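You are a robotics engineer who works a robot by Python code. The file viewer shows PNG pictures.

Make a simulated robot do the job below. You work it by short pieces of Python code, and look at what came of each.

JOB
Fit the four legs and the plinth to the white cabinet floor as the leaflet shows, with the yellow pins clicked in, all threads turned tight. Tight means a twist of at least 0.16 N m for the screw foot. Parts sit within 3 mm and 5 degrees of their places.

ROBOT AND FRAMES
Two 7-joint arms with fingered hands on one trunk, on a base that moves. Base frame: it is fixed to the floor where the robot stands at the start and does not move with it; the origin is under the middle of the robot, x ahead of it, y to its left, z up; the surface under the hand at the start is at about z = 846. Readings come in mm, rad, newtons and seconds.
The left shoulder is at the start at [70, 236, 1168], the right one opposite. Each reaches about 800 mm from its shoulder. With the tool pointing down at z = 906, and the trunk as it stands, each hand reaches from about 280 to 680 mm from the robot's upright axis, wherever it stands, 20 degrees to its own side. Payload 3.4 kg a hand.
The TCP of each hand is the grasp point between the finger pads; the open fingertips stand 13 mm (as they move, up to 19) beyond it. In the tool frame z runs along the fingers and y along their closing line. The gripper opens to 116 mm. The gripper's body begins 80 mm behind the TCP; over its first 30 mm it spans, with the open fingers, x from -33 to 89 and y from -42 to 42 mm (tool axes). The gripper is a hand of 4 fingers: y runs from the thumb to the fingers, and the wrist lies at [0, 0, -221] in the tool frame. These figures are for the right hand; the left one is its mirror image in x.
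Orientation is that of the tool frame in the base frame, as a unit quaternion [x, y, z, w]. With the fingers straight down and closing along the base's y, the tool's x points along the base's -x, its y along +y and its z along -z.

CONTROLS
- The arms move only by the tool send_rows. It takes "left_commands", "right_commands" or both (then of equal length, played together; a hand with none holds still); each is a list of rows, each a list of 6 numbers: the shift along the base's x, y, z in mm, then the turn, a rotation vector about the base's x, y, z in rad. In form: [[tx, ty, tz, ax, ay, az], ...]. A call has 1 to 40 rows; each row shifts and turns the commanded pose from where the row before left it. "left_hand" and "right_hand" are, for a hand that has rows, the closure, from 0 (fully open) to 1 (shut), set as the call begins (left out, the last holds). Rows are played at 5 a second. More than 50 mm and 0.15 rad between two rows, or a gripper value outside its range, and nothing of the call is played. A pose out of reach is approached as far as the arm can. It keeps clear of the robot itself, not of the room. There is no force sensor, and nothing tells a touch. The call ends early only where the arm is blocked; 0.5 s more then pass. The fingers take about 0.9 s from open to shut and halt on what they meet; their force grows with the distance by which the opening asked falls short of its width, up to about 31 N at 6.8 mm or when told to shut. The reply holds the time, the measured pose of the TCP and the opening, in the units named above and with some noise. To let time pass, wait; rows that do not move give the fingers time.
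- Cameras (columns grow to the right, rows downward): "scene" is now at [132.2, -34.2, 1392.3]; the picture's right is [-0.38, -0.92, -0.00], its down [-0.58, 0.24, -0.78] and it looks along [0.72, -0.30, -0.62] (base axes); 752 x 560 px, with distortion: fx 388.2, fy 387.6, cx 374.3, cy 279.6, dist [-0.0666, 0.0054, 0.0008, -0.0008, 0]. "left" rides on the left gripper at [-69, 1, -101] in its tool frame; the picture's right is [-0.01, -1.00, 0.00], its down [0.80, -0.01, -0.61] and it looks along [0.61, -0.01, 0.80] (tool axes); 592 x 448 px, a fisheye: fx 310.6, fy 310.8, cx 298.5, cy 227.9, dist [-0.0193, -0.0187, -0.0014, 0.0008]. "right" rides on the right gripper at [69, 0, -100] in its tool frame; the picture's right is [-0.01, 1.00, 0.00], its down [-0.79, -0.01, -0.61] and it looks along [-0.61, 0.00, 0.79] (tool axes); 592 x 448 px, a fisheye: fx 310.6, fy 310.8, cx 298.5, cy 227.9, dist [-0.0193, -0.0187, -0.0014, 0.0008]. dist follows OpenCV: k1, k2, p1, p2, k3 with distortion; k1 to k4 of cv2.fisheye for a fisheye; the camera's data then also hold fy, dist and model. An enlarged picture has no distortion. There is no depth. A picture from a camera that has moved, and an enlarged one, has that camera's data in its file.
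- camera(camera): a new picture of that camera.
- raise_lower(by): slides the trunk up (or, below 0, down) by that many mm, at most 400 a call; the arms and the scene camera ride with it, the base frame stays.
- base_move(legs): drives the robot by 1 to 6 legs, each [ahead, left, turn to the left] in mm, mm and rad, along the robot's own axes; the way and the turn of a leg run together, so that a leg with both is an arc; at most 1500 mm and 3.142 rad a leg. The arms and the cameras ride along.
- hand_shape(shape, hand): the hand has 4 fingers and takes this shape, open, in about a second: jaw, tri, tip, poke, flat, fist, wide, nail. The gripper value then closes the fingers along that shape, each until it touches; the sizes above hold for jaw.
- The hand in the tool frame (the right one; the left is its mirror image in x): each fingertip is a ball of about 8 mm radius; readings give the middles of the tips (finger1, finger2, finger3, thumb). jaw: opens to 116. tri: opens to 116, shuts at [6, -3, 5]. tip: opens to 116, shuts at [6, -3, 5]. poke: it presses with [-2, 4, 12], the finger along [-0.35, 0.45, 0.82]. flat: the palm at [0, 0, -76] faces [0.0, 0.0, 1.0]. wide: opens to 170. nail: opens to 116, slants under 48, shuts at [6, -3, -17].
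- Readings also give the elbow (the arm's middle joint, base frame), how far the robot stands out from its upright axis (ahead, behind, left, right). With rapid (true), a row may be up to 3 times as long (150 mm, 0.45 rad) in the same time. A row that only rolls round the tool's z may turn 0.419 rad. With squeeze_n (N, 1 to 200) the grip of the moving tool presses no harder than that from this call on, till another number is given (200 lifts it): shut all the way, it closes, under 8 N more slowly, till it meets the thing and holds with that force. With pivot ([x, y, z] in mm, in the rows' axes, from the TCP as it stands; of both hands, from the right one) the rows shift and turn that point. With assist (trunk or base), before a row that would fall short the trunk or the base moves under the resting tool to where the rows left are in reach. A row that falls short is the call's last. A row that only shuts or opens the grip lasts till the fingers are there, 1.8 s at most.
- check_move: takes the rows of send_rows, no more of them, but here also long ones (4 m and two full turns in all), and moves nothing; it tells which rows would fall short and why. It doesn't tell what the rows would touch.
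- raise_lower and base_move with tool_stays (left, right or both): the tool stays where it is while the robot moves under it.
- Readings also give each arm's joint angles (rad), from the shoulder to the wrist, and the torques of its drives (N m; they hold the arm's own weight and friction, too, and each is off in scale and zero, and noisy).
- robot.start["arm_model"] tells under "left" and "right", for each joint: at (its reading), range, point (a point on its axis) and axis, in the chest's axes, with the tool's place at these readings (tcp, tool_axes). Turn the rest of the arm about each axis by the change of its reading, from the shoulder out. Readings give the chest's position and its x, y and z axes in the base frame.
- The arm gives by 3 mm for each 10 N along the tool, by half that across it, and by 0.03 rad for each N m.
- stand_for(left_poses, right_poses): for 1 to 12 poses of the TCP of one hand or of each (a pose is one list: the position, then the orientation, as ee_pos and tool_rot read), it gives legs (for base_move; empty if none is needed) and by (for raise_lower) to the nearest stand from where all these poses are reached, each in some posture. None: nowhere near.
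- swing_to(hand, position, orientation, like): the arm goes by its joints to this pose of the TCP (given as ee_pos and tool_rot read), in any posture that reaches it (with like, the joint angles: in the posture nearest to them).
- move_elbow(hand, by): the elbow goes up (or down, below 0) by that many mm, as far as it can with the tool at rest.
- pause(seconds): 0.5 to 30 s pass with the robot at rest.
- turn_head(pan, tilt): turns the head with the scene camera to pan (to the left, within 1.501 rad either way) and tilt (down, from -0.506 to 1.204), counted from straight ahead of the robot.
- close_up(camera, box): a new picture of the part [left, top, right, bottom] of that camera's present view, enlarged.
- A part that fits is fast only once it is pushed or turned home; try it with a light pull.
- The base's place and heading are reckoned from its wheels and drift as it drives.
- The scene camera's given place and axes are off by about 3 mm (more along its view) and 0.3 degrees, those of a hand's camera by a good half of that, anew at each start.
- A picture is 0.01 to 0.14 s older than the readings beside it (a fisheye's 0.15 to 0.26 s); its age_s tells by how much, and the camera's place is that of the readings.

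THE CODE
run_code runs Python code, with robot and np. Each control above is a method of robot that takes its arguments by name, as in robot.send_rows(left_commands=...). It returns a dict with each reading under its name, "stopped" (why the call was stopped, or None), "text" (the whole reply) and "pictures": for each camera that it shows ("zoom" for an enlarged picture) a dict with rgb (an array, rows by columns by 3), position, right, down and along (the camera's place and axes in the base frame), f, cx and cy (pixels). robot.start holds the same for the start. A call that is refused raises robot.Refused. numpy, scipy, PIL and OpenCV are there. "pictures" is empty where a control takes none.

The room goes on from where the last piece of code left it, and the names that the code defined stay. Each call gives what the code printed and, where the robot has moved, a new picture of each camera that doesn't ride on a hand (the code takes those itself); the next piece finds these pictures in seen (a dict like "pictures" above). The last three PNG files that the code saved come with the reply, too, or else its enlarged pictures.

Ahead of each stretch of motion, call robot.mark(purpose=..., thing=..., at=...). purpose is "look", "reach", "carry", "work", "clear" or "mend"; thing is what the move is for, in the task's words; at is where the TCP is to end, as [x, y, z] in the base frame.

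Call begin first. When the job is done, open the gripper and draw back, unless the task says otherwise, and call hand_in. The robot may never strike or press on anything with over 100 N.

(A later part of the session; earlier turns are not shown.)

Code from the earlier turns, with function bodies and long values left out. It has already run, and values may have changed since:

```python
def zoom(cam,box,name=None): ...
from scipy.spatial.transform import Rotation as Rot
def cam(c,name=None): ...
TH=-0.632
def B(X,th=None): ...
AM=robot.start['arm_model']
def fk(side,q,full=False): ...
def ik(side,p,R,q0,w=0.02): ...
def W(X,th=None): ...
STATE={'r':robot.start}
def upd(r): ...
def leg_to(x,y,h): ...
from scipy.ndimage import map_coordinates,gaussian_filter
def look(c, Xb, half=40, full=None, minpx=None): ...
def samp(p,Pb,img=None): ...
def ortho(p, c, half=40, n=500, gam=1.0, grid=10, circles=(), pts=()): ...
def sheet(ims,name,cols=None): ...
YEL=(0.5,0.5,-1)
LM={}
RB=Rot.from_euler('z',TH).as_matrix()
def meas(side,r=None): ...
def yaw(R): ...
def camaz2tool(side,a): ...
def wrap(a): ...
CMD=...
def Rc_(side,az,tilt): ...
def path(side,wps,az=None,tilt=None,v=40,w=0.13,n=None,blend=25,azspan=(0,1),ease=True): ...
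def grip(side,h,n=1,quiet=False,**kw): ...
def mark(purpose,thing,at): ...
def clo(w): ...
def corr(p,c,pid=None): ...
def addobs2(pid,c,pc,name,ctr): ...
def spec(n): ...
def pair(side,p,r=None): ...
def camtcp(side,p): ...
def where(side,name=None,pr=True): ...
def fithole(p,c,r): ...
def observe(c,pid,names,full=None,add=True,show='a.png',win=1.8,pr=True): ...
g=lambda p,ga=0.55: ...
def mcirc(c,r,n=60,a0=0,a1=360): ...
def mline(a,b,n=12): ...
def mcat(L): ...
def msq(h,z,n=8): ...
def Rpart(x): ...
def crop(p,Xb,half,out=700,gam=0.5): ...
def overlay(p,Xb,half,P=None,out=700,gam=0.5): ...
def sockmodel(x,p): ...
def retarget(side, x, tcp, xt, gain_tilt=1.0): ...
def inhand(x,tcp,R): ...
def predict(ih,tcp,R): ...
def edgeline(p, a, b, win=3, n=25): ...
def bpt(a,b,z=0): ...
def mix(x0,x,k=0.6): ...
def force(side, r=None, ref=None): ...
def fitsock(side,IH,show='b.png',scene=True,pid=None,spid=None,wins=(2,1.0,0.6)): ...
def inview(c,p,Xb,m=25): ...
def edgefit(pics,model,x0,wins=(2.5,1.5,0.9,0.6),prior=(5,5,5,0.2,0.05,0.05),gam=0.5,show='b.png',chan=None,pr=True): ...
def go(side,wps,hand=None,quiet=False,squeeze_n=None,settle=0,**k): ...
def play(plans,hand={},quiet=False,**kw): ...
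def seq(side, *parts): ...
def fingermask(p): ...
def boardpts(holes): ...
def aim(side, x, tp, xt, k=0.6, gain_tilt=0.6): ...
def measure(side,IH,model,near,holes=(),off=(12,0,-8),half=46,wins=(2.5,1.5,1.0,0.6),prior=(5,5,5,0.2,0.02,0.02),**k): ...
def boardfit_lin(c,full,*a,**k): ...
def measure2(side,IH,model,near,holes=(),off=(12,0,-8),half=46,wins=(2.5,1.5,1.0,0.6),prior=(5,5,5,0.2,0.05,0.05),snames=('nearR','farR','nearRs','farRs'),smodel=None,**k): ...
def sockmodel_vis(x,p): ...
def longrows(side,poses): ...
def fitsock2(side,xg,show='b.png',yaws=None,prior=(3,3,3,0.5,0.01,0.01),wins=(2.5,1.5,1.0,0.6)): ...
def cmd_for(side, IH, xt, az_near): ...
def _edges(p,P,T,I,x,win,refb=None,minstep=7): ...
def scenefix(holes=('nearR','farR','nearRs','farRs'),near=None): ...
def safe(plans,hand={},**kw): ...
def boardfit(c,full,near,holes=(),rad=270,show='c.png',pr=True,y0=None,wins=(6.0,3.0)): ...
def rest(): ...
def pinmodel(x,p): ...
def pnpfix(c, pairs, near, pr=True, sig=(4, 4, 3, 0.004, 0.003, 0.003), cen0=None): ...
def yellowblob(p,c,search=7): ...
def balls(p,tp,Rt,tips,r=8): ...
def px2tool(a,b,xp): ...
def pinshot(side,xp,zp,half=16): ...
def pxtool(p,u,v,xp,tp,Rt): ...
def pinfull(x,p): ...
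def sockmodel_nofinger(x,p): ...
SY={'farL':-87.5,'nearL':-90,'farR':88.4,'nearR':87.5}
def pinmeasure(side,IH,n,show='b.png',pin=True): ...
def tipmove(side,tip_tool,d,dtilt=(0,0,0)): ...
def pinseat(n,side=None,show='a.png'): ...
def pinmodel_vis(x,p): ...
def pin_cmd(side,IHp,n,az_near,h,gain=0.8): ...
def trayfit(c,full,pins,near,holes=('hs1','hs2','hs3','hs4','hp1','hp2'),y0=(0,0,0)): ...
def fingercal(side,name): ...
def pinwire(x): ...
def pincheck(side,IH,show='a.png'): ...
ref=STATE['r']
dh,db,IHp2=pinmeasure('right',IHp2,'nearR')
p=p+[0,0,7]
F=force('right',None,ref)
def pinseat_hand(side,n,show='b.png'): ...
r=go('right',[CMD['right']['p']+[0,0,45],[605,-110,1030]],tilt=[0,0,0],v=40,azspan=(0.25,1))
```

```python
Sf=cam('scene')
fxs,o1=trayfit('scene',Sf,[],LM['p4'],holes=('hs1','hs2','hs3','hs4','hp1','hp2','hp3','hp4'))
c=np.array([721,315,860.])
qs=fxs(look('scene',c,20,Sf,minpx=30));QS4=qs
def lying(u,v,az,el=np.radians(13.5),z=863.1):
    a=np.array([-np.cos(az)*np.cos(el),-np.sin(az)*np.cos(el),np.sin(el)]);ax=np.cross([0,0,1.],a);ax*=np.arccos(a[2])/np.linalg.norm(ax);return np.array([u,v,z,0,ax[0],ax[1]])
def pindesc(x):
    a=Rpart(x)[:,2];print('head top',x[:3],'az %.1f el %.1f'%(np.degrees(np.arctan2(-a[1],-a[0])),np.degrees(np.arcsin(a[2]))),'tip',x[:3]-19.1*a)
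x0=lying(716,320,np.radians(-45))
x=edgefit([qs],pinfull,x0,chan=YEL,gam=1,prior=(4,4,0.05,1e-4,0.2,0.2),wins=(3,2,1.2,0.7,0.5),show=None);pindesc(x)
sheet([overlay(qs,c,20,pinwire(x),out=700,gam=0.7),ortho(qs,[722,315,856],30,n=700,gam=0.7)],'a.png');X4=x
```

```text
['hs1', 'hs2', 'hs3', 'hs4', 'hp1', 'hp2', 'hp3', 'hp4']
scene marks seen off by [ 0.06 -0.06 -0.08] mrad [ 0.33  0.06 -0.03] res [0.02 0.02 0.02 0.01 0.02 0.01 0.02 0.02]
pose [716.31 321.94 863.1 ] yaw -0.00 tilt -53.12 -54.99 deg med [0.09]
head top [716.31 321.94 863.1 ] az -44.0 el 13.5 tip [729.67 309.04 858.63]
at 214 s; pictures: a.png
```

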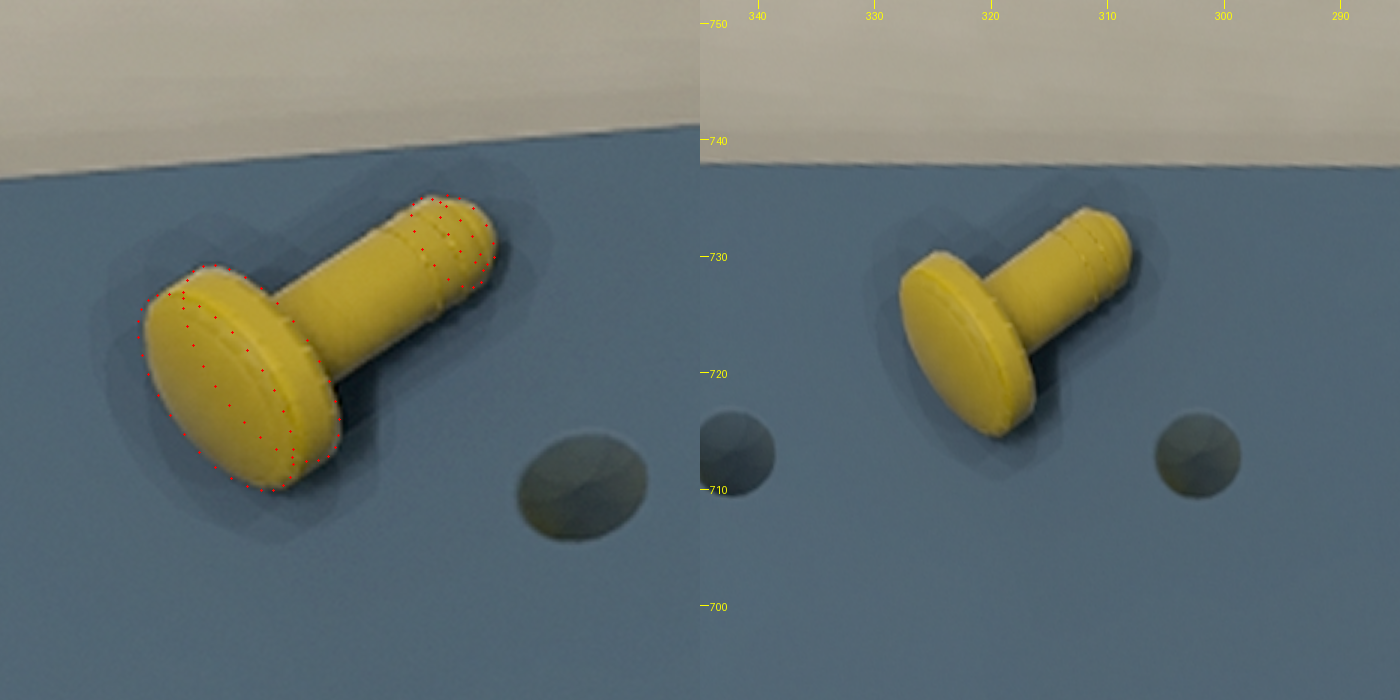

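```python
def tiltv(az,ang): return np.array([np.sin(az),-np.cos(az),0])*ang
def ikb(side,stand,p,R,q0,dz=0):
    Rz=Rot.from_euler('z',stand[2]).as_matrix();o=np.array([stand[0],stand[1],1169.7+dz])
    q,e=ik(side,Rz.T@(np.array(p,float)-o),Rz.T@R,np.array(q0,float));t,Rt,P,A_=fk(side,q,True)
    return q,e,Rz@P[3]+o,np.linalg.norm(P[5]-P[1])
S1=(300,55,0)
az4=np.radians(-44);tl4=tiltv(az4,np.radians(69));R4=Rc_('left',az4,tl4);p4=X4[:3]-R4@[19,-0.4,-13.0];print(p4,R4)
qL=STATE['r']['left_joint angles'];qR=STATE['r']['right_joint angles']
np.set_printoptions(precision=2,suppress=True,linewidth=160)
print('p4',ikb('left',S1,p4,R4,qL))
print('farR',ikb('left',S1,[746,-102,860],Rc_('left',np.pi/2,tiltv(-np.pi/2,0.13)),[1.4,0.3,-1.5,1,-1.6,1.5,0.9]))
for dz in (0,100,150):
  print(dz)
  for nm,p,az in [('t1',[686,-265,906],np.pi/2),('t4',[686,-457,906],np.pi/2),('farL',[747,157,930],np.pi/2),('nearL',[562,158,930],np.pi/2),('farR',[746,-153,930],np.pi/2),('nearR',[561,-152,930],np.pi/2),('nearR hi',[561,-152,1040],np.pi/2),('f1',[628,-280,880],np.pi/2)]:
    print(' ',nm,ikb('right',S1,p,Rc_('right',az,np.zeros(3)),qR,dz))
```

```text
[730.22 309.07 876.18] [[-0.26  0.69  0.67]
 [ 0.25  0.72 -0.65]
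 [-0.93  0.   -0.36]]
p4 (array([ 1.95,  1.78, -2.57,  2.19, -0.68,  0.17, -3.  ]), np.float64(2.605014397963053), array([ 338.82,  563.06, 1131.93]), np.float64(316.80590573668854))
farR (array([ 1.34, -0.23, -1.58,  1.  , -1.74,  1.36,  1.23]), np.float64(1.4354382217529254e-05), array([ 621.16,  202.99, 1110.77]), np.float64(533.6841586721305))
0
  t1 (array([ 1.23,  1.4 , -1.35,  2.12, -1.68,  1.5 , -2.42]), np.float64(1.0883065296439653e-05), array([ 440.84, -444.4 , 1151.14]), np.float64(332.09597156240505))
  t4 (array([ 0.72,  1.63, -0.89,  1.73, -1.57,  1.4 , -3.  ]), np.float64(0.7000927489334596), array([ 384.99, -454.29, 1178.22]), np.float64(418.5701232218553))
  farL (array([ 1.45, -0.09, -1.48,  1.21, -1.71,  1.62, -1.85]), np.float64(7.815718982299943e-05), array([ 635.95, -126.55, 1140.91]), np.float64(507.7098176405677))
  nearL (array([ 1.37, -0.06, -1.51,  1.87, -1.74,  1.69, -1.24]), np.float64(5.288681338756376e-05), array([ 634.39, -136.19, 1118.9 ]), np.float64(390.3270167857641))
  farR (array([ 1.34,  0.94, -1.36,  1.92, -1.69,  1.64, -2.18]), np.float64(2.1162148026148652e-05), array([ 548.33, -384.23, 1133.94]), np.float64(379.6264015835136))
  nearR (array([ 0.52,  0.99, -0.6 ,  2.51, -1.78,  2.01, -1.91]), np.float64(2.5815164820014402), array([ 469.61, -400.57, 1041.36]), np.float64(234.64217967940658))
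  nearR hi (array([ 1.16,  1.09, -0.73,  2.51, -1.24,  2.01, -1.72]), np.float64(1.3527058838613508), array([ 507.15, -414.17, 1133.4 ]), np.float64(234.60465060933078))
  f1 (array([ 1.17,  1.61, -1.43,  2.31, -1.74,  1.37, -2.42]), np.float64(2.0467789677178695e-05), array([ 386.73, -454.28, 1166.73]), np.float64(287.06910356937584))
100
  t1 (array([ 1.06,  1.31, -1.47,  2.01, -1.86,  1.27, -2.41]), np.float64(1.936116230759996e-05), array([ 454.33, -437.09, 1225.22]), np.float64(358.93474233259116))
  t4 (array([ 2.07,  1.48, -2.56,  1.62, -1.57,  1.08, -3.  ]), np.float64(0.607089223073474), array([ 414.9 , -450.89, 1268.89]), np.float64(439.93468077791135))
  farL (array([ 1.26, -0.12, -1.57,  1.11, -1.86,  1.47, -1.9 ]), np.float64(8.790085960293184e-05), array([ 623.45, -118.93, 1189.35]), np.float64(521.0765824348766))
  nearL (array([ 1.09, -0.03, -1.62,  1.78, -2.04,  1.64, -1.33]), np.float64(5.4769551254906885e-05), array([ 609.47, -142.9 , 1144.33]), np.float64(407.56109512507555))
  farR (array([ 1.16,  0.9 , -1.45,  1.83, -1.86,  1.44, -2.21]), np.float64(2.2421259368507734e-05), array([ 545.18, -377.36, 1198.08]), np.float64(397.3231168581486))
  nearR (array([ 0.1 ,  1.04, -0.63,  2.51, -2.26,  1.73, -2.06]), np.float64(0.4438606399689928), array([ 405.75, -408.03, 1121.28]), np.float64(234.68242151550214))
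  nearR hi (array([ 0.59,  1.01, -0.62,  2.51, -1.72,  2.01, -1.88]), np.float64(2.6270640190561303), array([ 476.05, -402.54, 1150.31]), np.float64(234.63727279580198))
  f1 (array([ 0.99,  1.47, -1.56,  2.15, -1.96,  1.14, -2.37]), np.float64(3.0968168110528074e-05), array([ 415.31, -449.06, 1239.37]), np.float64(325.81142474839515))
150
  t1 (array([ 0.98,  1.24, -1.52,  1.91, -1.94,  1.16, -2.4 ]), np.float64(2.3520687167931696e-05), array([ 464.73, -429.48, 1257.17]), np.float64(381.5852441956987))
  t4 (array([ 1.55,  1.41, -2.17,  1.52, -1.57,  0.95, -3.  ]), np.float64(0.6687885225494361), array([ 435.  , -446.06, 1302.92]), np.float64(457.59368461105134))
  farL (array([ 1.17, -0.16, -1.6 ,  0.99, -1.92,  1.39, -1.95]), np.float64(0.00010450957338538455), array([ 612.34, -108.4 , 1216.78]), np.float64(534.6934717043306))
  nearL (array([ 0.98, -0.03, -1.67,  1.7 , -2.16,  1.57, -1.39]), np.float64(5.658325329728074e-05), array([ 593.08, -144.74, 1166.47]), np.float64(424.8309315769514))
  farR (array([ 1.08,  0.86, -1.49,  1.75, -1.94,  1.35, -2.23]), np.float64(2.5049516265820652e-05), array([ 545.67, -368.99, 1229.29]), np.float64(415.0182430567403))
  nearR (array([ 0.87,  1.21, -1.59,  2.42, -2.25,  1.33, -1.84]), np.float64(5.159784632022407e-05), array([ 462.03, -425.89, 1241.03]), np.float64(258.02803645228187))
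  nearR hi (array([ 0.25,  0.92, -0.51,  2.51, -2.04,  2.01, -2.03]), np.float64(2.0947299641712123), array([ 435.82, -388.86, 1154.76]), np.float64(234.66524453645724))
  f1 (array([ 0.9 ,  1.37, -1.6 ,  2.03, -2.04,  1.03, -2.35]), np.float64(3.544132969805146e-05), array([ 431.59, -442.41, 1268.45]), np.float64(354.29574911384344))
at 214 s; pictures: none, as the robot has not moved
```

```python
Sf=cam('scene')
sheet([look('scene',[660,-370,900],130,Sf)],'a.png')
sheet([zoom('scene',[155,60,415,232])],'b.png')
```

```text
at 214 s; pictures: a.png, b.png
```

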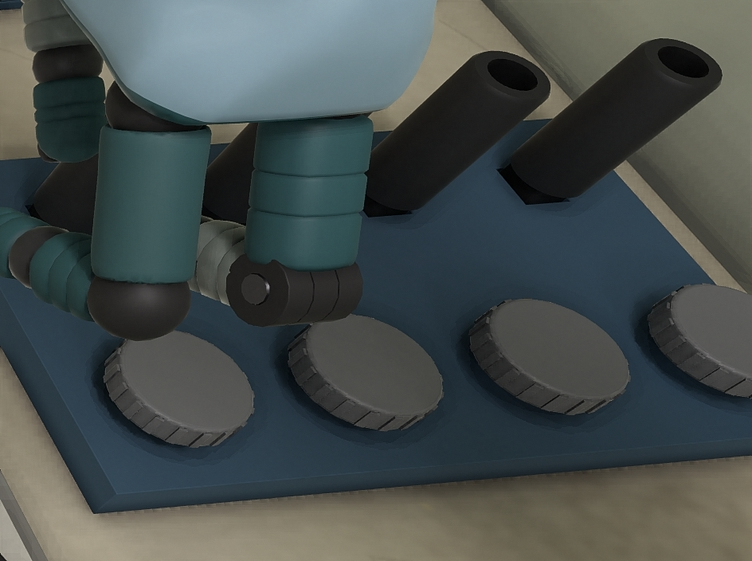

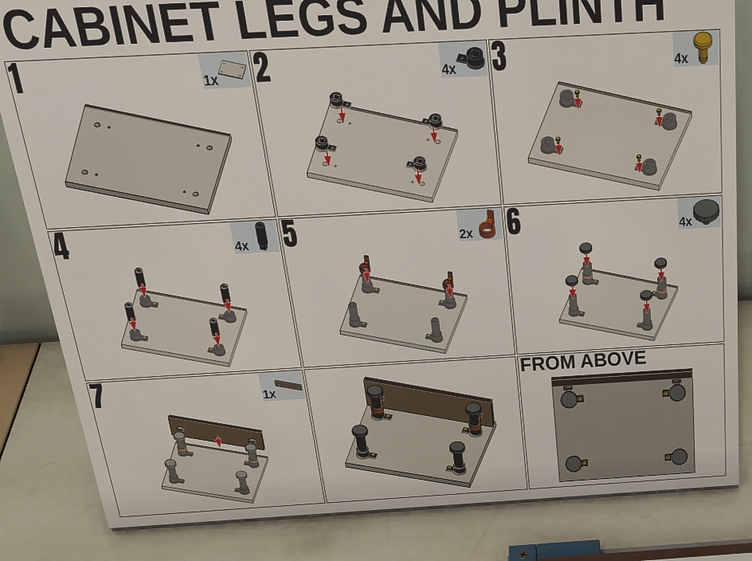

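```python
print(ikb('left',(285,55,0),p4,R4,[1.4,1.5,-1.5,2.0,-1.57,0.3,-1.57]))
tw=W([285,55,0]);lg=leg_to(tw[0],tw[1],TH);print(lg)
mark('mend','dropped yellow pin',[737,423,975])
r=upd(robot.base_move(legs=[lg]));print(r['text'])
def resync():
    for s in('left','right'):
        p,R=meas(s);z=-R[:,2];ax=np.cross([0,0,1.],z);tl=ax/max(np.linalg.norm(ax),1e-9)*np.arccos(np.clip(z[2],-1,1))
        R0=Rot.from_rotvec(-tl).as_matrix()@R;az=CMD[s]['az']+wrap(yaw(R0)-camaz2tool(s,CMD[s]['az']));CMD[s]=dict(p=p,az=az,tilt=tl);print(s,p,np.degrees(az),tl)
OLD={s:dict(CMD[s]) for s in CMD}
resync()
Sf=cam('scene');fx=boardfit('scene',Sf,bpt(0,0),(),rad=400,show='c.png',wins=(10,6,3))
```

```text
(array([ 1.08,  1.57, -1.83,  2.04, -2.45, -0.32, -1.17]), np.float64(0.00013613116553178603), array([ 374.94,  565.55, 1149.13]), np.float64(352.1241277005158))
[35.657368574308585, -130.75230206290001, -0.11099999999999999]
clock: 215.6
left_ee_pos: [843.6, -94.2, 976.9]
left_tool_rot: [0.916, 0.402, -0.001, -0.001]
left_grip_width: 39.5
left_shape: nail
left_fingertips: [[-19.7, 26.1, -15.4], [18.5, 25.7, -16.6], [19.7, -26.6, -16.6], [-19.2, -25.9, -15.7]]
left_joint angles: [1.485, 1.297, -1.382, 1.803, -1.567, 1.681, -2.749]
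left_joint torques: [8.49, 0.77, 6.47, 0.18, -0.04, 0.14, 0.12]
left_elbow: [688.3, 172.8, 1166.6]
right_ee_pos: [329.0, -588.2, 1029.5]
right_tool_rot: [0.916, 0.4, -0.002, 0.0]
right_grip_width: 15.7
right_shape: nail
right_fingertips: [[18.4, 16.6, -17.2], [-19.6, 15.8, -17.1], [-18.8, -15.6, -17.0], [19.3, -15.8, -16.7]]
right_joint angles: [1.452, 1.59, -1.143, 2.306, -1.361, 1.799, -2.29]
right_joint torques: [4.92, 1.63, 5.06, -0.95, 0.05, -0.07, 0.02]
right_elbow: [31.2, -586.7, 1180.2]
trunk travel left (down, up): [-676.0, 264.0]
robot x, y, heading: [261.3, -124.1, -0.633]
stands out: [529.0, 263.0, 555.0, 576.0]
chest position: [262.3, -127.9, 1168.3]
chest axes: [[0.8053, -0.5928, -0.0022], [0.5929, 0.8053, 0.0013], [0.001, -0.0023, 1.0]]
head pan, tilt: [-0.201, 0.948]
left [736.31 422.36 976.9 ] -96.39912527054598 [-0.  0.  0.]
right [ 612.94 -280.23 1029.5 ] 443.3909129937546 [-0.  0.  0.]
scene board seen off by [-0.27 -0.86 -0.33] mrad [ 1.4  -0.14  1.7 ] n(u,v) 212 254 of 466 med mm 0.01
at 216 s; pictures: scene, c.png
```

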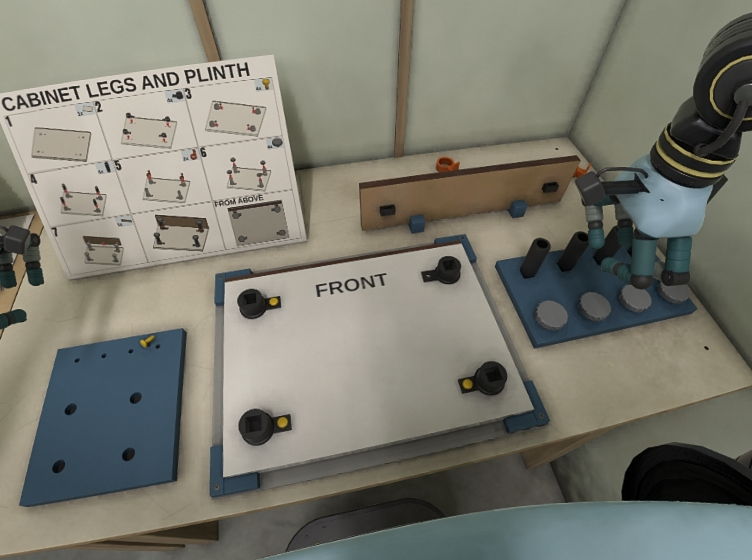

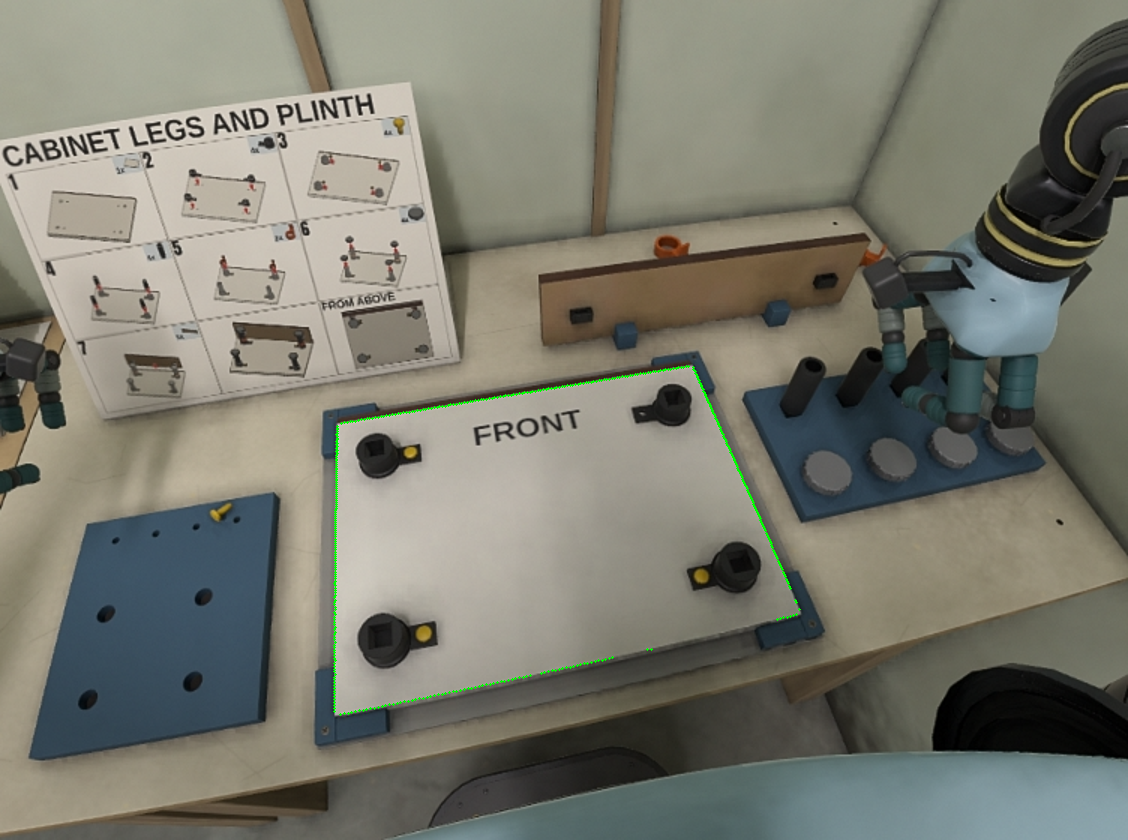

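```python
pre=p4-16*R4[:,2]+[0,0,1]
pl=path('left',[[712,350,925],pre-10*R4[:,2]+[0,0,6],pre],az=az4,tilt=tl4,v=22,w=0.13,azspan=(0,0.8),blend=30)
print(pre,len(pl[0]));t=robot.check_move(left_commands=pl[0])['text'];print(t)
```

```text
[719.48 319.45 882.91] 17
left hand would fall short: row 13, 14, 15, 16 (row 13: joint 3, 7 at its end (1 is at the shoulder); short by 5.0 mm and 0.052 rad; another posture of the arm reaches the last pose; with assist the robot looks for a place from which the rows are in reach)
left fingertips at the last pose, as now bent (base frame): [[793.0, -152.0, 906.0], [791.0, -139.0, 871.0], [739.0, -148.0, 870.0], [742.0, -161.0, 906.0]]
at 216 s; pictures: scene
```

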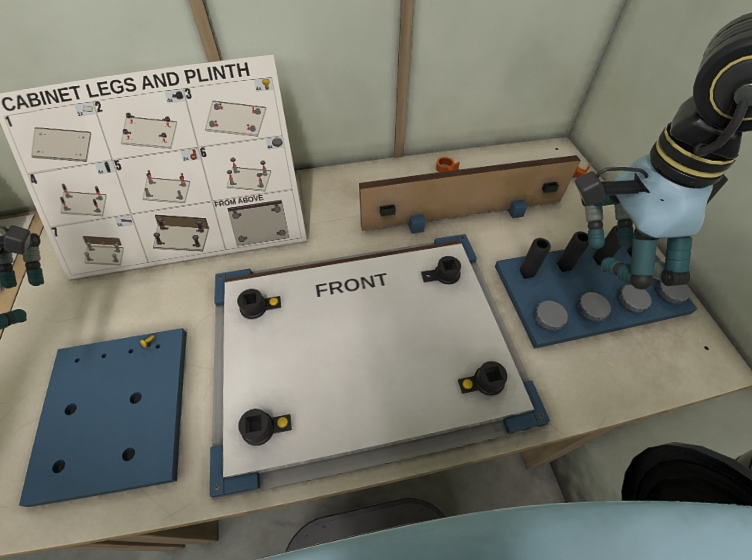

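```python
from scipy.interpolate import PchipInterpolator
def path2(side,keys,v=40,w=0.13,n=3):
    # keys: (p, az, tilt) key poses passed smoothly
    c=CMD[side];K=np.array([np.r_[c['p'],c['az'],c['tilt']]]+[np.r_[p,a,t] for p,a,t in keys],float)
    Rk=[Rc_(side,k[3],k[4:]) for k in K]
    d=[max(np.linalg.norm(K[i+1,:3]-K[i,:3])/v,Rot.from_matrix(Rk[i+1]@Rk[i].T).magnitude()/w,abs(K[i+1,3]-K[i,3])/w*0.7,0.7) for i in range(len(K)-1)]
    S=np.r_[0,np.cumsum(d)];S/=S[-1];I=PchipInterpolator(S,K)
    while True:
        m=min(2.5,n/2);t=np.arange(n)+0.5;s=np.minimum(1,np.minimum(t/m,(n-t)/m)*0.85+0.1);f=np.r_[0,np.cumsum(s)]/s.sum()
        X=I(np.clip(f,0,1));Rs=[Rc_(side,k[3],k[4:]) for k in X]
        rows=np.array([np.r_[RB@(X[i+1,:3]-X[i,:3]),RB@Rot.from_matrix(Rs[i+1]@Rs[i].T).as_rotvec()] for i in range(n)])
        if np.linalg.norm(rows[:,:3],axis=1).max()<=v and np.linalg.norm(rows[:,3:],axis=1).max()<=w and abs(np.diff(X[:,3])).max()<1: break
        n+=1
    return [[float(x) for x in r_] for r_ in rows],dict(p=K[-1,:3],az=K[-1,3],tilt=K[-1,4:])
D=np.radians
for am in (-15,-22,-28,-34,-40):
  for tm in (48,56):
    pl=path2('left',[([715,345,925],D(am),tiltv(D(am),D(tm))),(pre-8*R4[:,2]+[0,0,8],az4,tl4),(pre,az4,tl4)],v=25,w=0.14)
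    t=robot.check_move(left_commands=pl[0])['text'];print(am,tm,len(pl[0]),t[:150].split('\n')[0])
```

```text
-15 48 36 every row is in reach
-15 56 38 every row is in reach
-22 48 32 every row is in reach
-22 56 34 every row is in reach
-28 48 28 every row is in reach
-28 56 31 every row is in reach
-34 48 24 left hand would fall short: row 21, 22, 23 (row 21: joint 3, 7 at its end (1 is at the shoulder); short by 5.0 mm and 0.035 rad; another posture of th
-34 56 26 every row is in reach
-40 48 20 left hand would fall short: row 18, 19 (row 18: joint 3, 7 at its end (1 is at the shoulder); short by 10.0 mm and 0.035 rad; another posture of the a
-40 56 20 left hand would fall short: row 18, 19 (row 18: joint 3, 7 at its end (1 is at the shoulder); short by 15.0 mm and 0.052 rad; another posture of the a
at 216 s; pictures: scene
```

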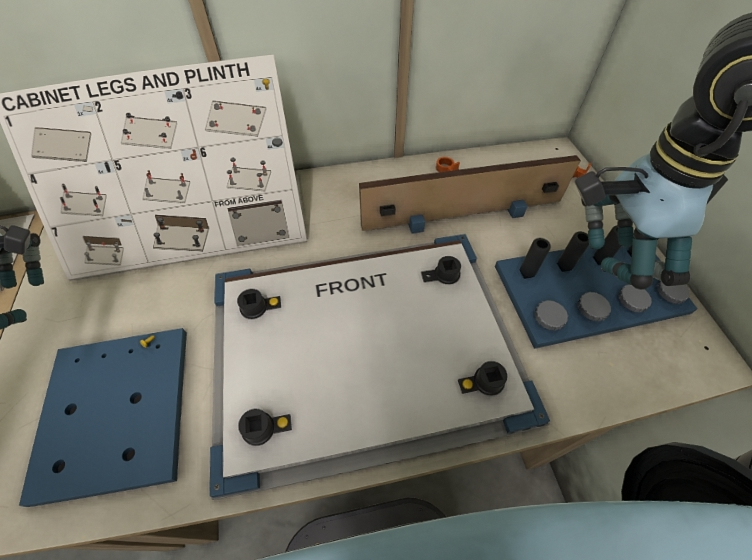

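```python
pre1=pre-6*R4[:,2]+[0,0,9]
pl=path2('left',[([715,345,935],D(-28),tiltv(D(-28),D(56))),(pre1,az4,tl4)],v=25,w=0.145)
print(len(pl[0]))
mark('mend','dropped yellow pin',p4)
r=safe({'left':pl},{'left':clo(22)},squeeze_n=10);rest()
f,tp,Rt=where('left','a.png')
Sf=cam('scene');sheet([look('scene',[690,345,880],90,Sf)],'b.png')
```

```text
28
left t 222.1 cmd [715.45 323.34 894.06] az-44.0 err [-2.09  2.4   0.04] rot(mrad) [4.88 0.26 4.69] w 21.7 
   q [ 0.33  1.7  -1.11  2.1  -2.39 -0.4  -1.2 ] tq [ 4.15  8.15  4.81  1.02  0.14 -0.64  0.09] elbow [ 362.39  565.89 1185.9 ]
left camTCP [712.06 324.99 892.85] err [-3.39  1.65 -1.21] rot [ 4.6  -0.07  2.2 ]
at 223 s; pictures: scene, a.png, b.png
```

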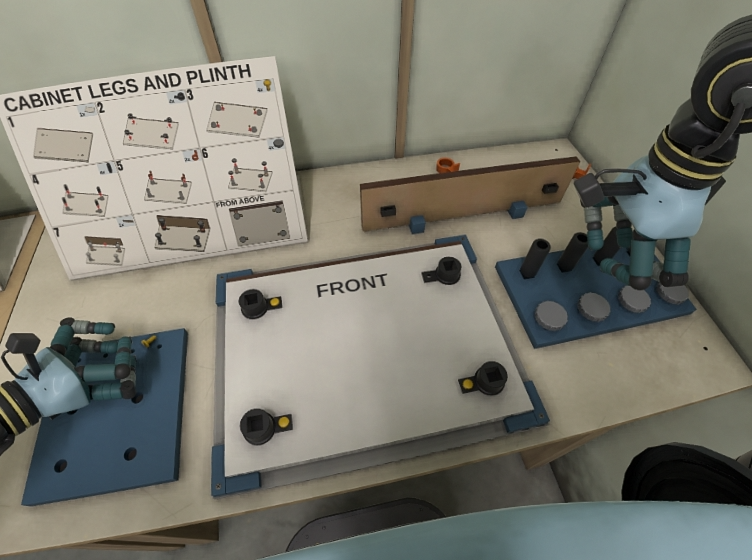

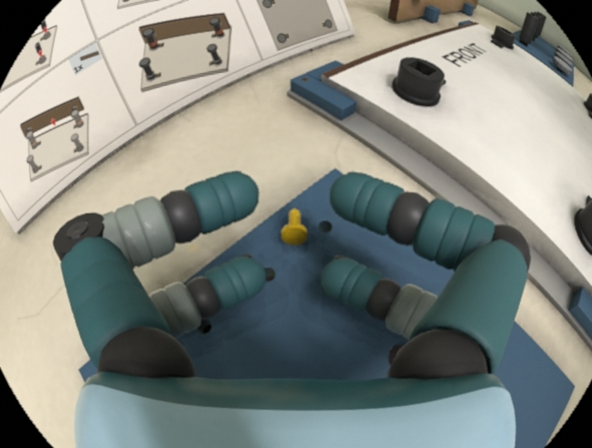

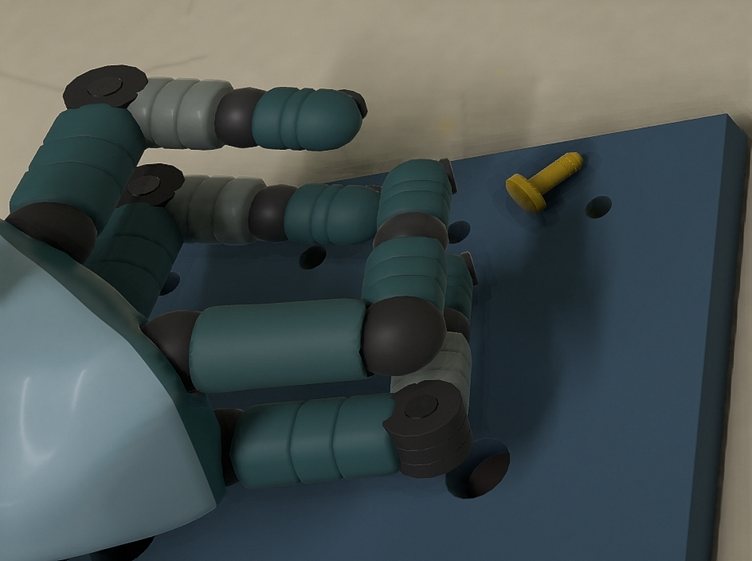

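```python
def lymeasure(x0,show='a.png',pr=(3,3,3,1e-4,0.03,0.03)):
    f,tp,Rt=where('left');c=x0[:3]-8*Rpart(x0)[:,2];q=corr(look('left',c,20,f),'left')
    c0=yellowblob(q,c,8)
    x=edgefit([q],pinfull,x0,chan=YEL,gam=1,prior=pr,wins=(3,2,1.2,0.7,0.5),show=None);pindesc(x)
    ih=inhand(x,tp,Rt);print('pin top in tool',ih[0],'axis',-ih[1][:,2],'seen off',x[:3]-X4[:3])
    sheet([overlay(q,c,20,pinwire(x),out=700,gam=0.7)],show);return x,ih,f,tp,Rt
x,ih,f,tp,Rt=lymeasure(X4)
fx=boardfit('left',f,LM['farL'],(),rad=300,show='c.png')
def seenpos(fx,c,f,X):
    ff=fx(f);R_=np.stack([ff['right'],ff['down'],ff['along']],1);fc=corr(f,c);R0_=np.stack([fc['right'],fc['down'],fc['along']],1)
    return B(fc['position']+R0_@(R_.T@(W(X)-ff['position'])))
print('by board',Rt.T@(seenpos(fx,'left',f,X4[:3])-tp))
```

```text
left camTCP [712.07 325.   892.87] err [-3.37  1.66 -1.19] rot [ 4.6  -0.06  2.23]
pose [715.68 321.17 862.19] yaw -0.00 tilt -53.28 -55.26 deg med [0.03]
head top [715.68 321.17 862.19] az -44.0 el 13.2 tip [729.06 308.27 857.81]
pin top in tool [26.71 -0.36 15.98] axis [-0.14 -0.    0.99] seen off [-0.64 -0.77 -0.91]
left board seen off by [-2.23  0.56 -0.42] mrad [-0.12  0.08  0.18] n(u,v) 111 113 of 224 med mm 0.01 
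by board [26.97 -0.49 13.86]
at 223 s; pictures: a.png, c.png
```

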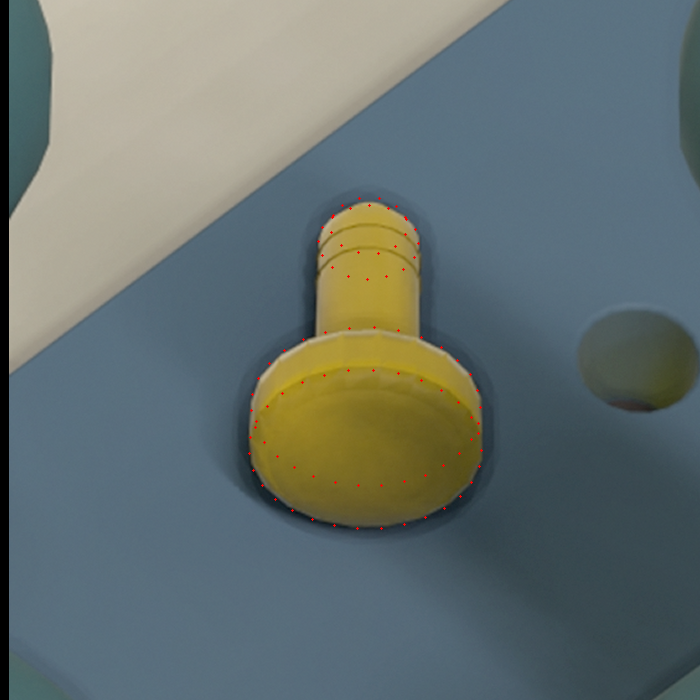

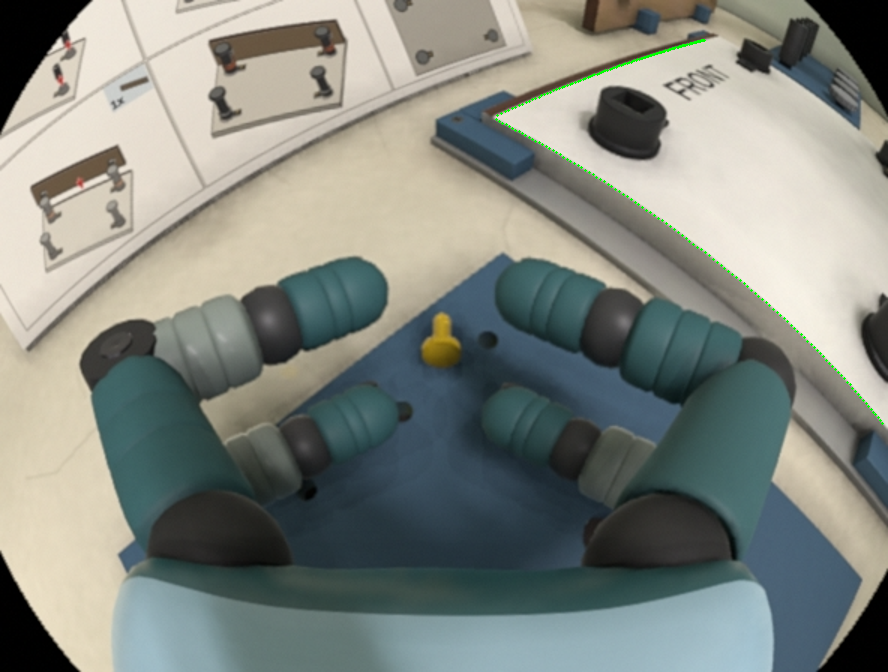

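```python
p=CMD['left']['p']+Rt@(ih[0]-[19.3,-0.4,-6])
r=go('left',[p],v=8);rest();refL=STATE['r']
x,ih,f,tp,Rt=lymeasure(x)
Sf=cam('scene');fxs,_=trayfit('scene',Sf,[],LM['p4'],holes=('hs2','hs3','hs4','hp4'))
qs=fxs(look('scene',[716,321,862],40,Sf));sheet([overlay(qs,np.array([716,321,862.]),40,pinwire(X4),out=700,gam=0.7)],'b.png')
```

```text
left t 224.3 cmd [728.35 311.06 879.21] az-44.0 err [-1.51  2.87 -0.71] rot(mrad) [3.76 0.34 5.96] w 21.7 
   q [ 0.33  1.6  -1.09  2.05 -2.43 -0.34 -1.2 ] tq [ 4.81  7.07  4.82  1.72  0.16 -0.61  0.05] elbow [ 372.7   562.65 1160.2 ]
left camTCP [725.3  311.88 878.67] err [-3.05  0.82 -0.55] rot [4.4  0.06 2.64]
pose [714.79 321.35 863.05] yaw -0.00 tilt -53.33 -55.32 deg med [0.03]
head top [714.79 321.35 863.05] az -44.0 el 13.2 tip [728.18 308.44 858.7 ]
pin top in tool [19.67 -0.5  -7.55] axis [-0.14 -0.    0.99] seen off [-1.52 -0.59 -0.05]
['hs2', 'hs3', 'hs4', 'hp4']
scene marks seen off by [-0.12 -0.64 -0.2 ] mrad [-0.14 -0.02 -0.01] res [0.01 0.01 0.   0.01]
at 225 s; pictures: scene, a.png, b.png
```

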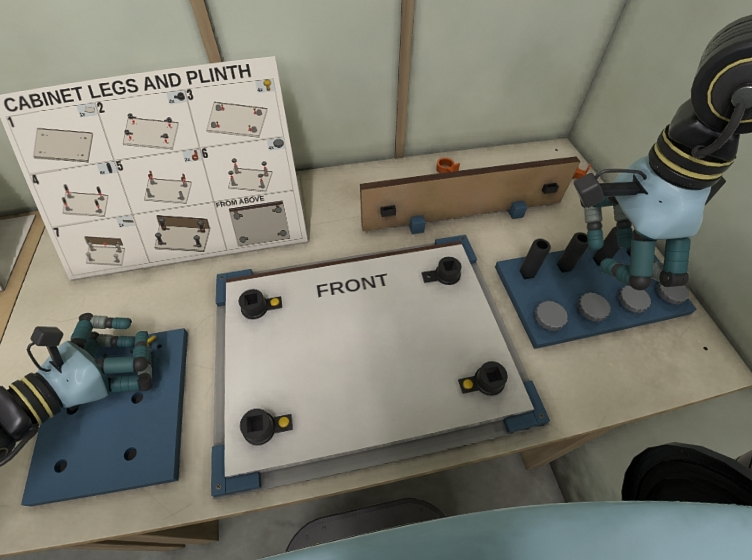

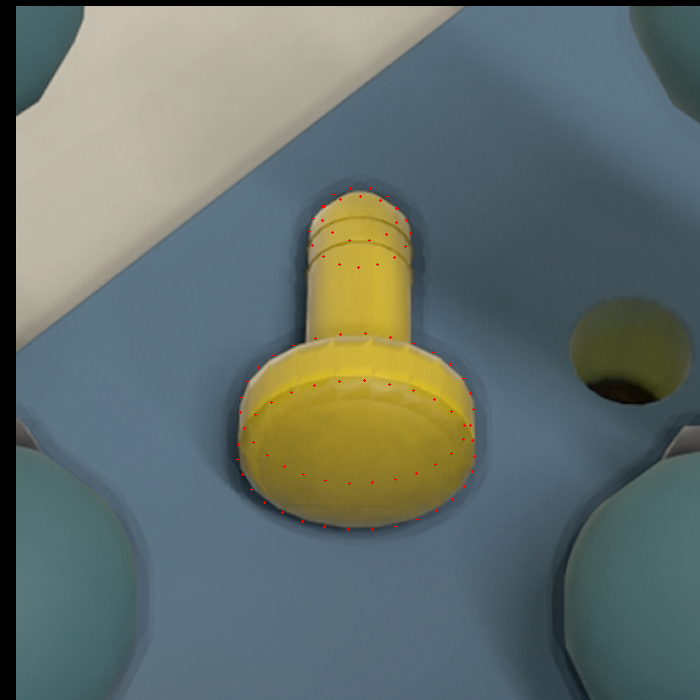

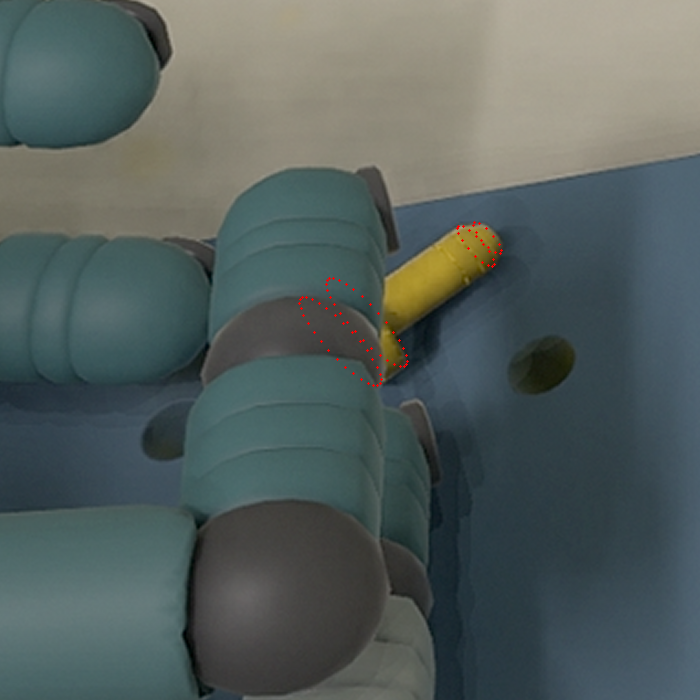

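```python
p=CMD['left']['p']+Rt@(ih[0]-[19.3,-0.4,-13.0])
r=go('left',[p],v=4);rest();print('F',force('left',None,refL),STATE['r']['left_fingertips'])
x,ih,f,tp,Rt=lymeasure(x)
```

```text
left t 225.5 cmd [731.85 307.56 876.9 ] az-44.0 err [-3.47  1.54  0.4 ] rot(mrad) [3.76 0.34 5.96] w 21.7 
   q [ 0.33  1.58 -1.09  2.04 -2.44 -0.33 -1.19] tq [ 5.    6.63  5.02  1.42  0.08 -0.65  0.1 ] elbow [ 375.88  561.01 1153.2 ]
F [-2.47  2.61  1.56] [[-18.9, 19.4, -17.0], [19.3, 18.8, -17.4], [18.9, -18.4, -18.2], [-19.1, -19.3, -16.2]]
left camTCP [729.21 307.86 877.28] err [-2.64  0.3   0.38] rot [5.21 1.05 2.81]
pose [715.3  320.46 863.3 ] yaw -0.00 tilt -53.30 -55.37 deg med [0.04]
head top [715.3  320.46 863.3 ] az -43.9 el 13.1 tip [728.7  307.56 858.96]
pin top in tool [ 19.82  -0.59 -12.43] axis [-0.14 -0.    0.99] seen off [-1.02 -1.49  0.2 ]
at 226 s; pictures: scene, a.png
```

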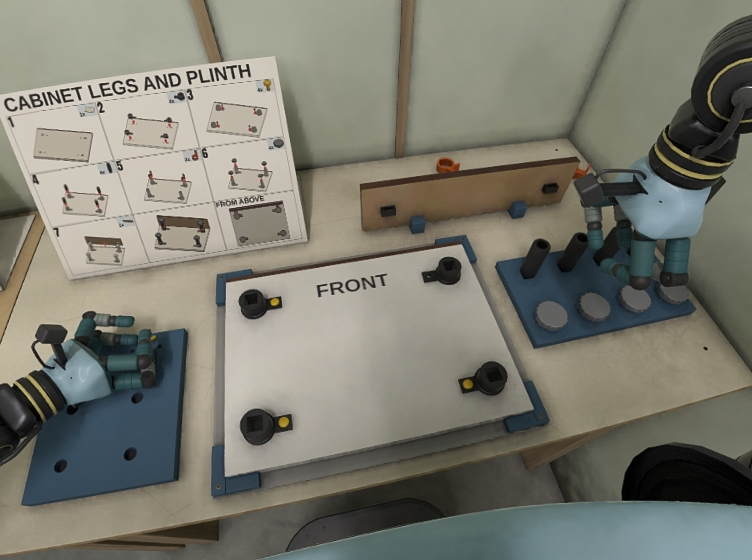

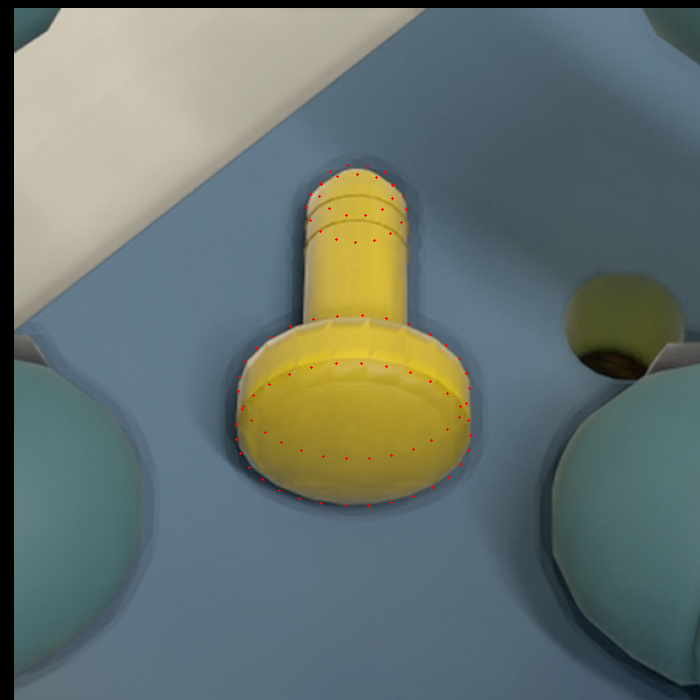

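```python
p=CMD['left']['p']+Rt@[0.4,-0.2,0.7]
r=go('left',[p],v=4,quiet=True)
r=grip('left',1.0,1,squeeze_n=10,quiet=True);print(r['left_fingertips'])
r=go('left',[p+[0,0,10]],v=4,quiet=True);rest();print(STATE['r']['left_fingertips'])
IH4=pincheck('left',(np.array([19.3,-0.4,-12.5]),ih[1]))
```

```text
[[-18.6, 5.8, -19.2], [19.0, 8.6, -16.9], [19.1, -9.8, -16.7], [-18.8, -6.1, -19.9]]
[[-19.1, 5.7, -20.2], [19.0, 8.6, -16.9], [19.1, -9.8, -16.7], [-18.8, -6.1, -19.9]]
pose [717.17 318.05 873.19] yaw 0.10 tilt -54.54 -53.98 deg med [0.01]
in hand [ 18.8   -0.45 -11.24] tip [16.2  -0.97  7.68]
at 230 s; pictures: scene, a.png
```

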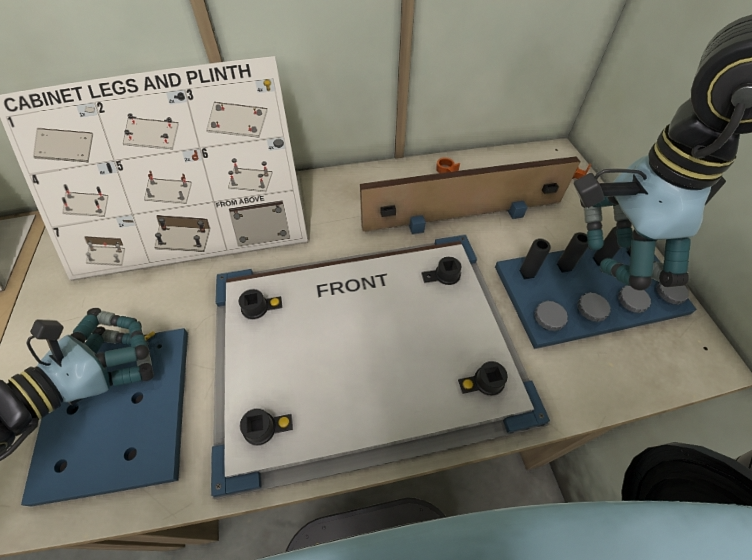

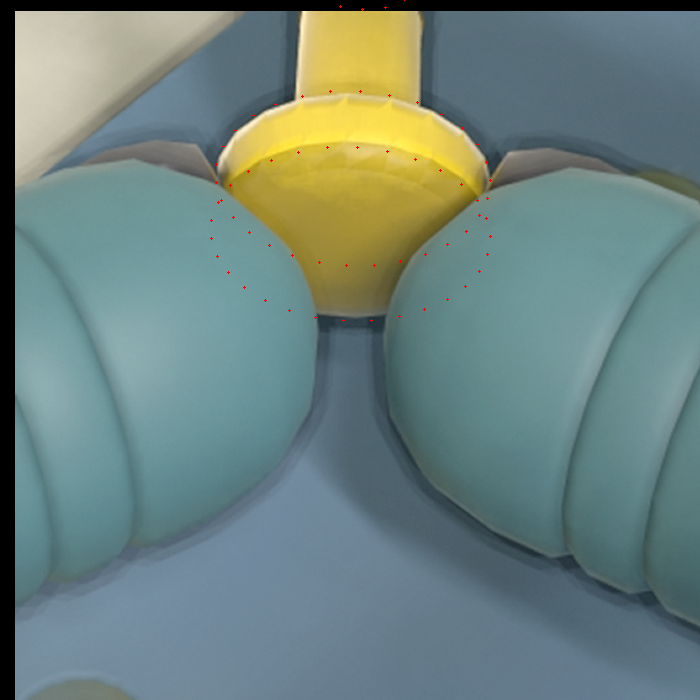

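```python
def pincheck(side,IH,show='a.png'):
    f,tp,Rt=where(side,pr=False);c0=tp+Rt@IH[0];Rp=Rt@IH[1];a=Rp[:,2];ax=np.cross([0,0,1.],a);ax*=np.arccos(np.clip(a[2],-1,1))/max(np.linalg.norm(ax),1e-9)
    x0=np.r_[c0,0,ax[:2]];c=c0-9*a;q=corr(look(side,c,17,f),side)
    x=edgefit([q],pinfull,x0,chan=YEL,gam=1,prior=(2,2,2,1e-3,0.1,0.1),wins=(1.5,1.0,0.7,0.5),show=None)
    ih=inhand(x,tp,Rt);print('in hand',ih[0],'tip',ih[0]+ih[1]@[0,0,-19.1])
    sheet([overlay(q,c,17,pinwire(x),out=700,gam=0.7)],show);return ih
IH4=pincheck('left',IH4)
# pin frame without spin about its axis, so that small-tilt helpers work
a=IH4[1][:,2];Rq=Rot.align_vectors([a],[[0,0,-1.]])[0].as_matrix()@np.diag([1,-1,-1.]);IH4=(IH4[0],Rq);print(Rq[:,2],a)
pf,tlf=pin_cmd('left',IH4,'farR',np.pi/2,5,gain=1.0);print(pf,tlf)
for am,tm in [(-28,56),(-22,52),(-33,58)]:
    pl=path2('left',[([728,300,925],D(am),tiltv(D(am),D(tm))),([715,200,945],D(0),tiltv(D(0),D(18))),([735,-50,920],D(80),tlf*0.8),(pf+[0,0,14],np.pi/2,tlf),(pf,np.pi/2,tlf)],v=35,w=0.148)
    print(len(pl[0]),robot.check_move(left_commands=pl[0][:40])['text'][:200])
```

```text
pose [717.07 318.14 873.45] yaw 0.00 tilt -54.88 -54.20 deg med [0.03]
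in hand [ 18.6   -0.48 -11.44] tip [15.87 -1.01  7.45]
[ 0.14  0.03 -0.99] [ 0.14  0.03 -0.99]
[ 745.29 -104.18  878.04] [-0.14  0.03  0.  ]
27 every row is in reach
left fingertips at the last pose, as now bent (base frame): [[548.0, -501.0, 895.0], [523.0, -530.0, 898.0], [538.0, -541.0, 897.0], [557.0, -508.0, 894.0]]
27 every row is in reach
left fingertips at the last pose, as now bent (base frame): [[548.0, -501.0, 895.0], [523.0, -530.0, 897.0], [538.0, -541.0, 897.0], [557.0, -508.0, 894.0]]
27 every row is in reach
left fingertips at the last pose, as now bent (base frame): [[548.0, -501.0, 895.0], [523.0, -530.0, 898.0], [538.0, -541.0, 897.0], [557.0, -508.0, 894.0]]
at 230 s; pictures: scene, a.png
```

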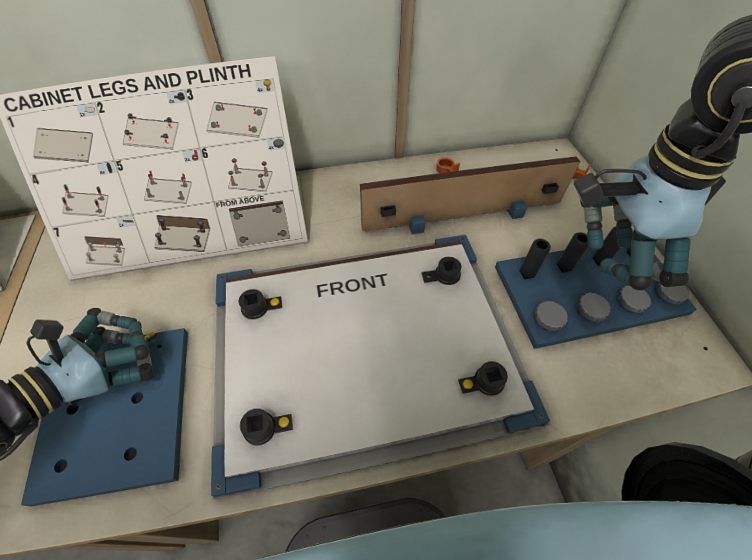

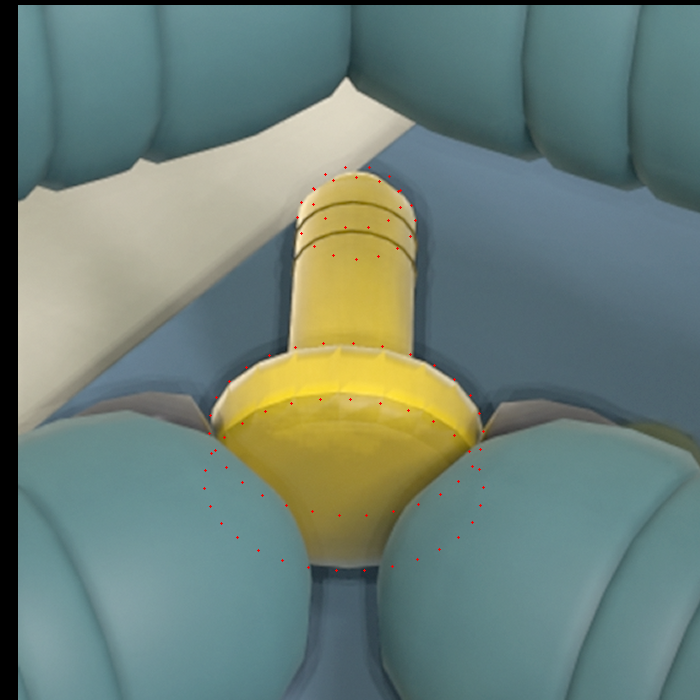

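```python
am,tm=-28,56
pl=path2('left',[([728,300,925],D(am),tiltv(D(am),D(tm))),([715,200,945],D(0),tiltv(D(0),D(18))),([735,-50,920],D(80),tlf*0.8),(pf+[0,0,14],np.pi/2,tlf),(pf,np.pi/2,tlf)],v=32,w=0.135)
mark('carry','yellow pin',pf)
r=safe({'left':pl});rest();print(STATE['r']['left_fingertips'])
dh,db,IHp=pinmeasure('left',IH4,'farR')
```

```text
left t 237.2 cmd [ 745.29 -104.18  878.04] az90.0 err [-0.35  0.17 -0.84] rot(mrad) [-0.25  3.95 -4.6 ] w 0.1 
   q [ 1.52 -0.24 -1.76  0.95 -1.43  1.28  1.17] tq [12.7  -0.69  4.79 -0.55 -0.07 -0.04  0.04] elbow [ 614.21  195.39 1149.1 ]
[[-18.1, 5.7, -18.9], [19.4, 5.1, -19.1], [19.0, -7.0, -18.7], [-18.6, -5.2, -18.6]]
left camTCP [ 743.58 -105.77  878.07] err [-1.71 -1.58  0.02] rot [-0.09  3.79 -5.63]
socket seen off [-0.16 -2.78  0.78] yaw 87.4
numpy/_core/fromnumeric.py:3860: RuntimeWarning: Mean of empty slice.
  return _methods._mean(a, axis=axis, dtype=dtype,
numpy/_core/_methods.py:144: RuntimeWarning: invalid value encountered in scalar divide
  ret = ret.dtype.type(ret / rcount)
pose [ 744.37 -122.55  892.02] yaw -90.32 tilt 0.02 0.21 deg med [nan]
in hand [ 18.6   -0.48 -11.44] tip in tool [15.87 -1.01  7.46] 
 tip - tab hole [-2.96  1.22  4.54]  tip - board hole [-1.66  1.19  8.34]
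at 238 s; pictures: scene, b.png
```

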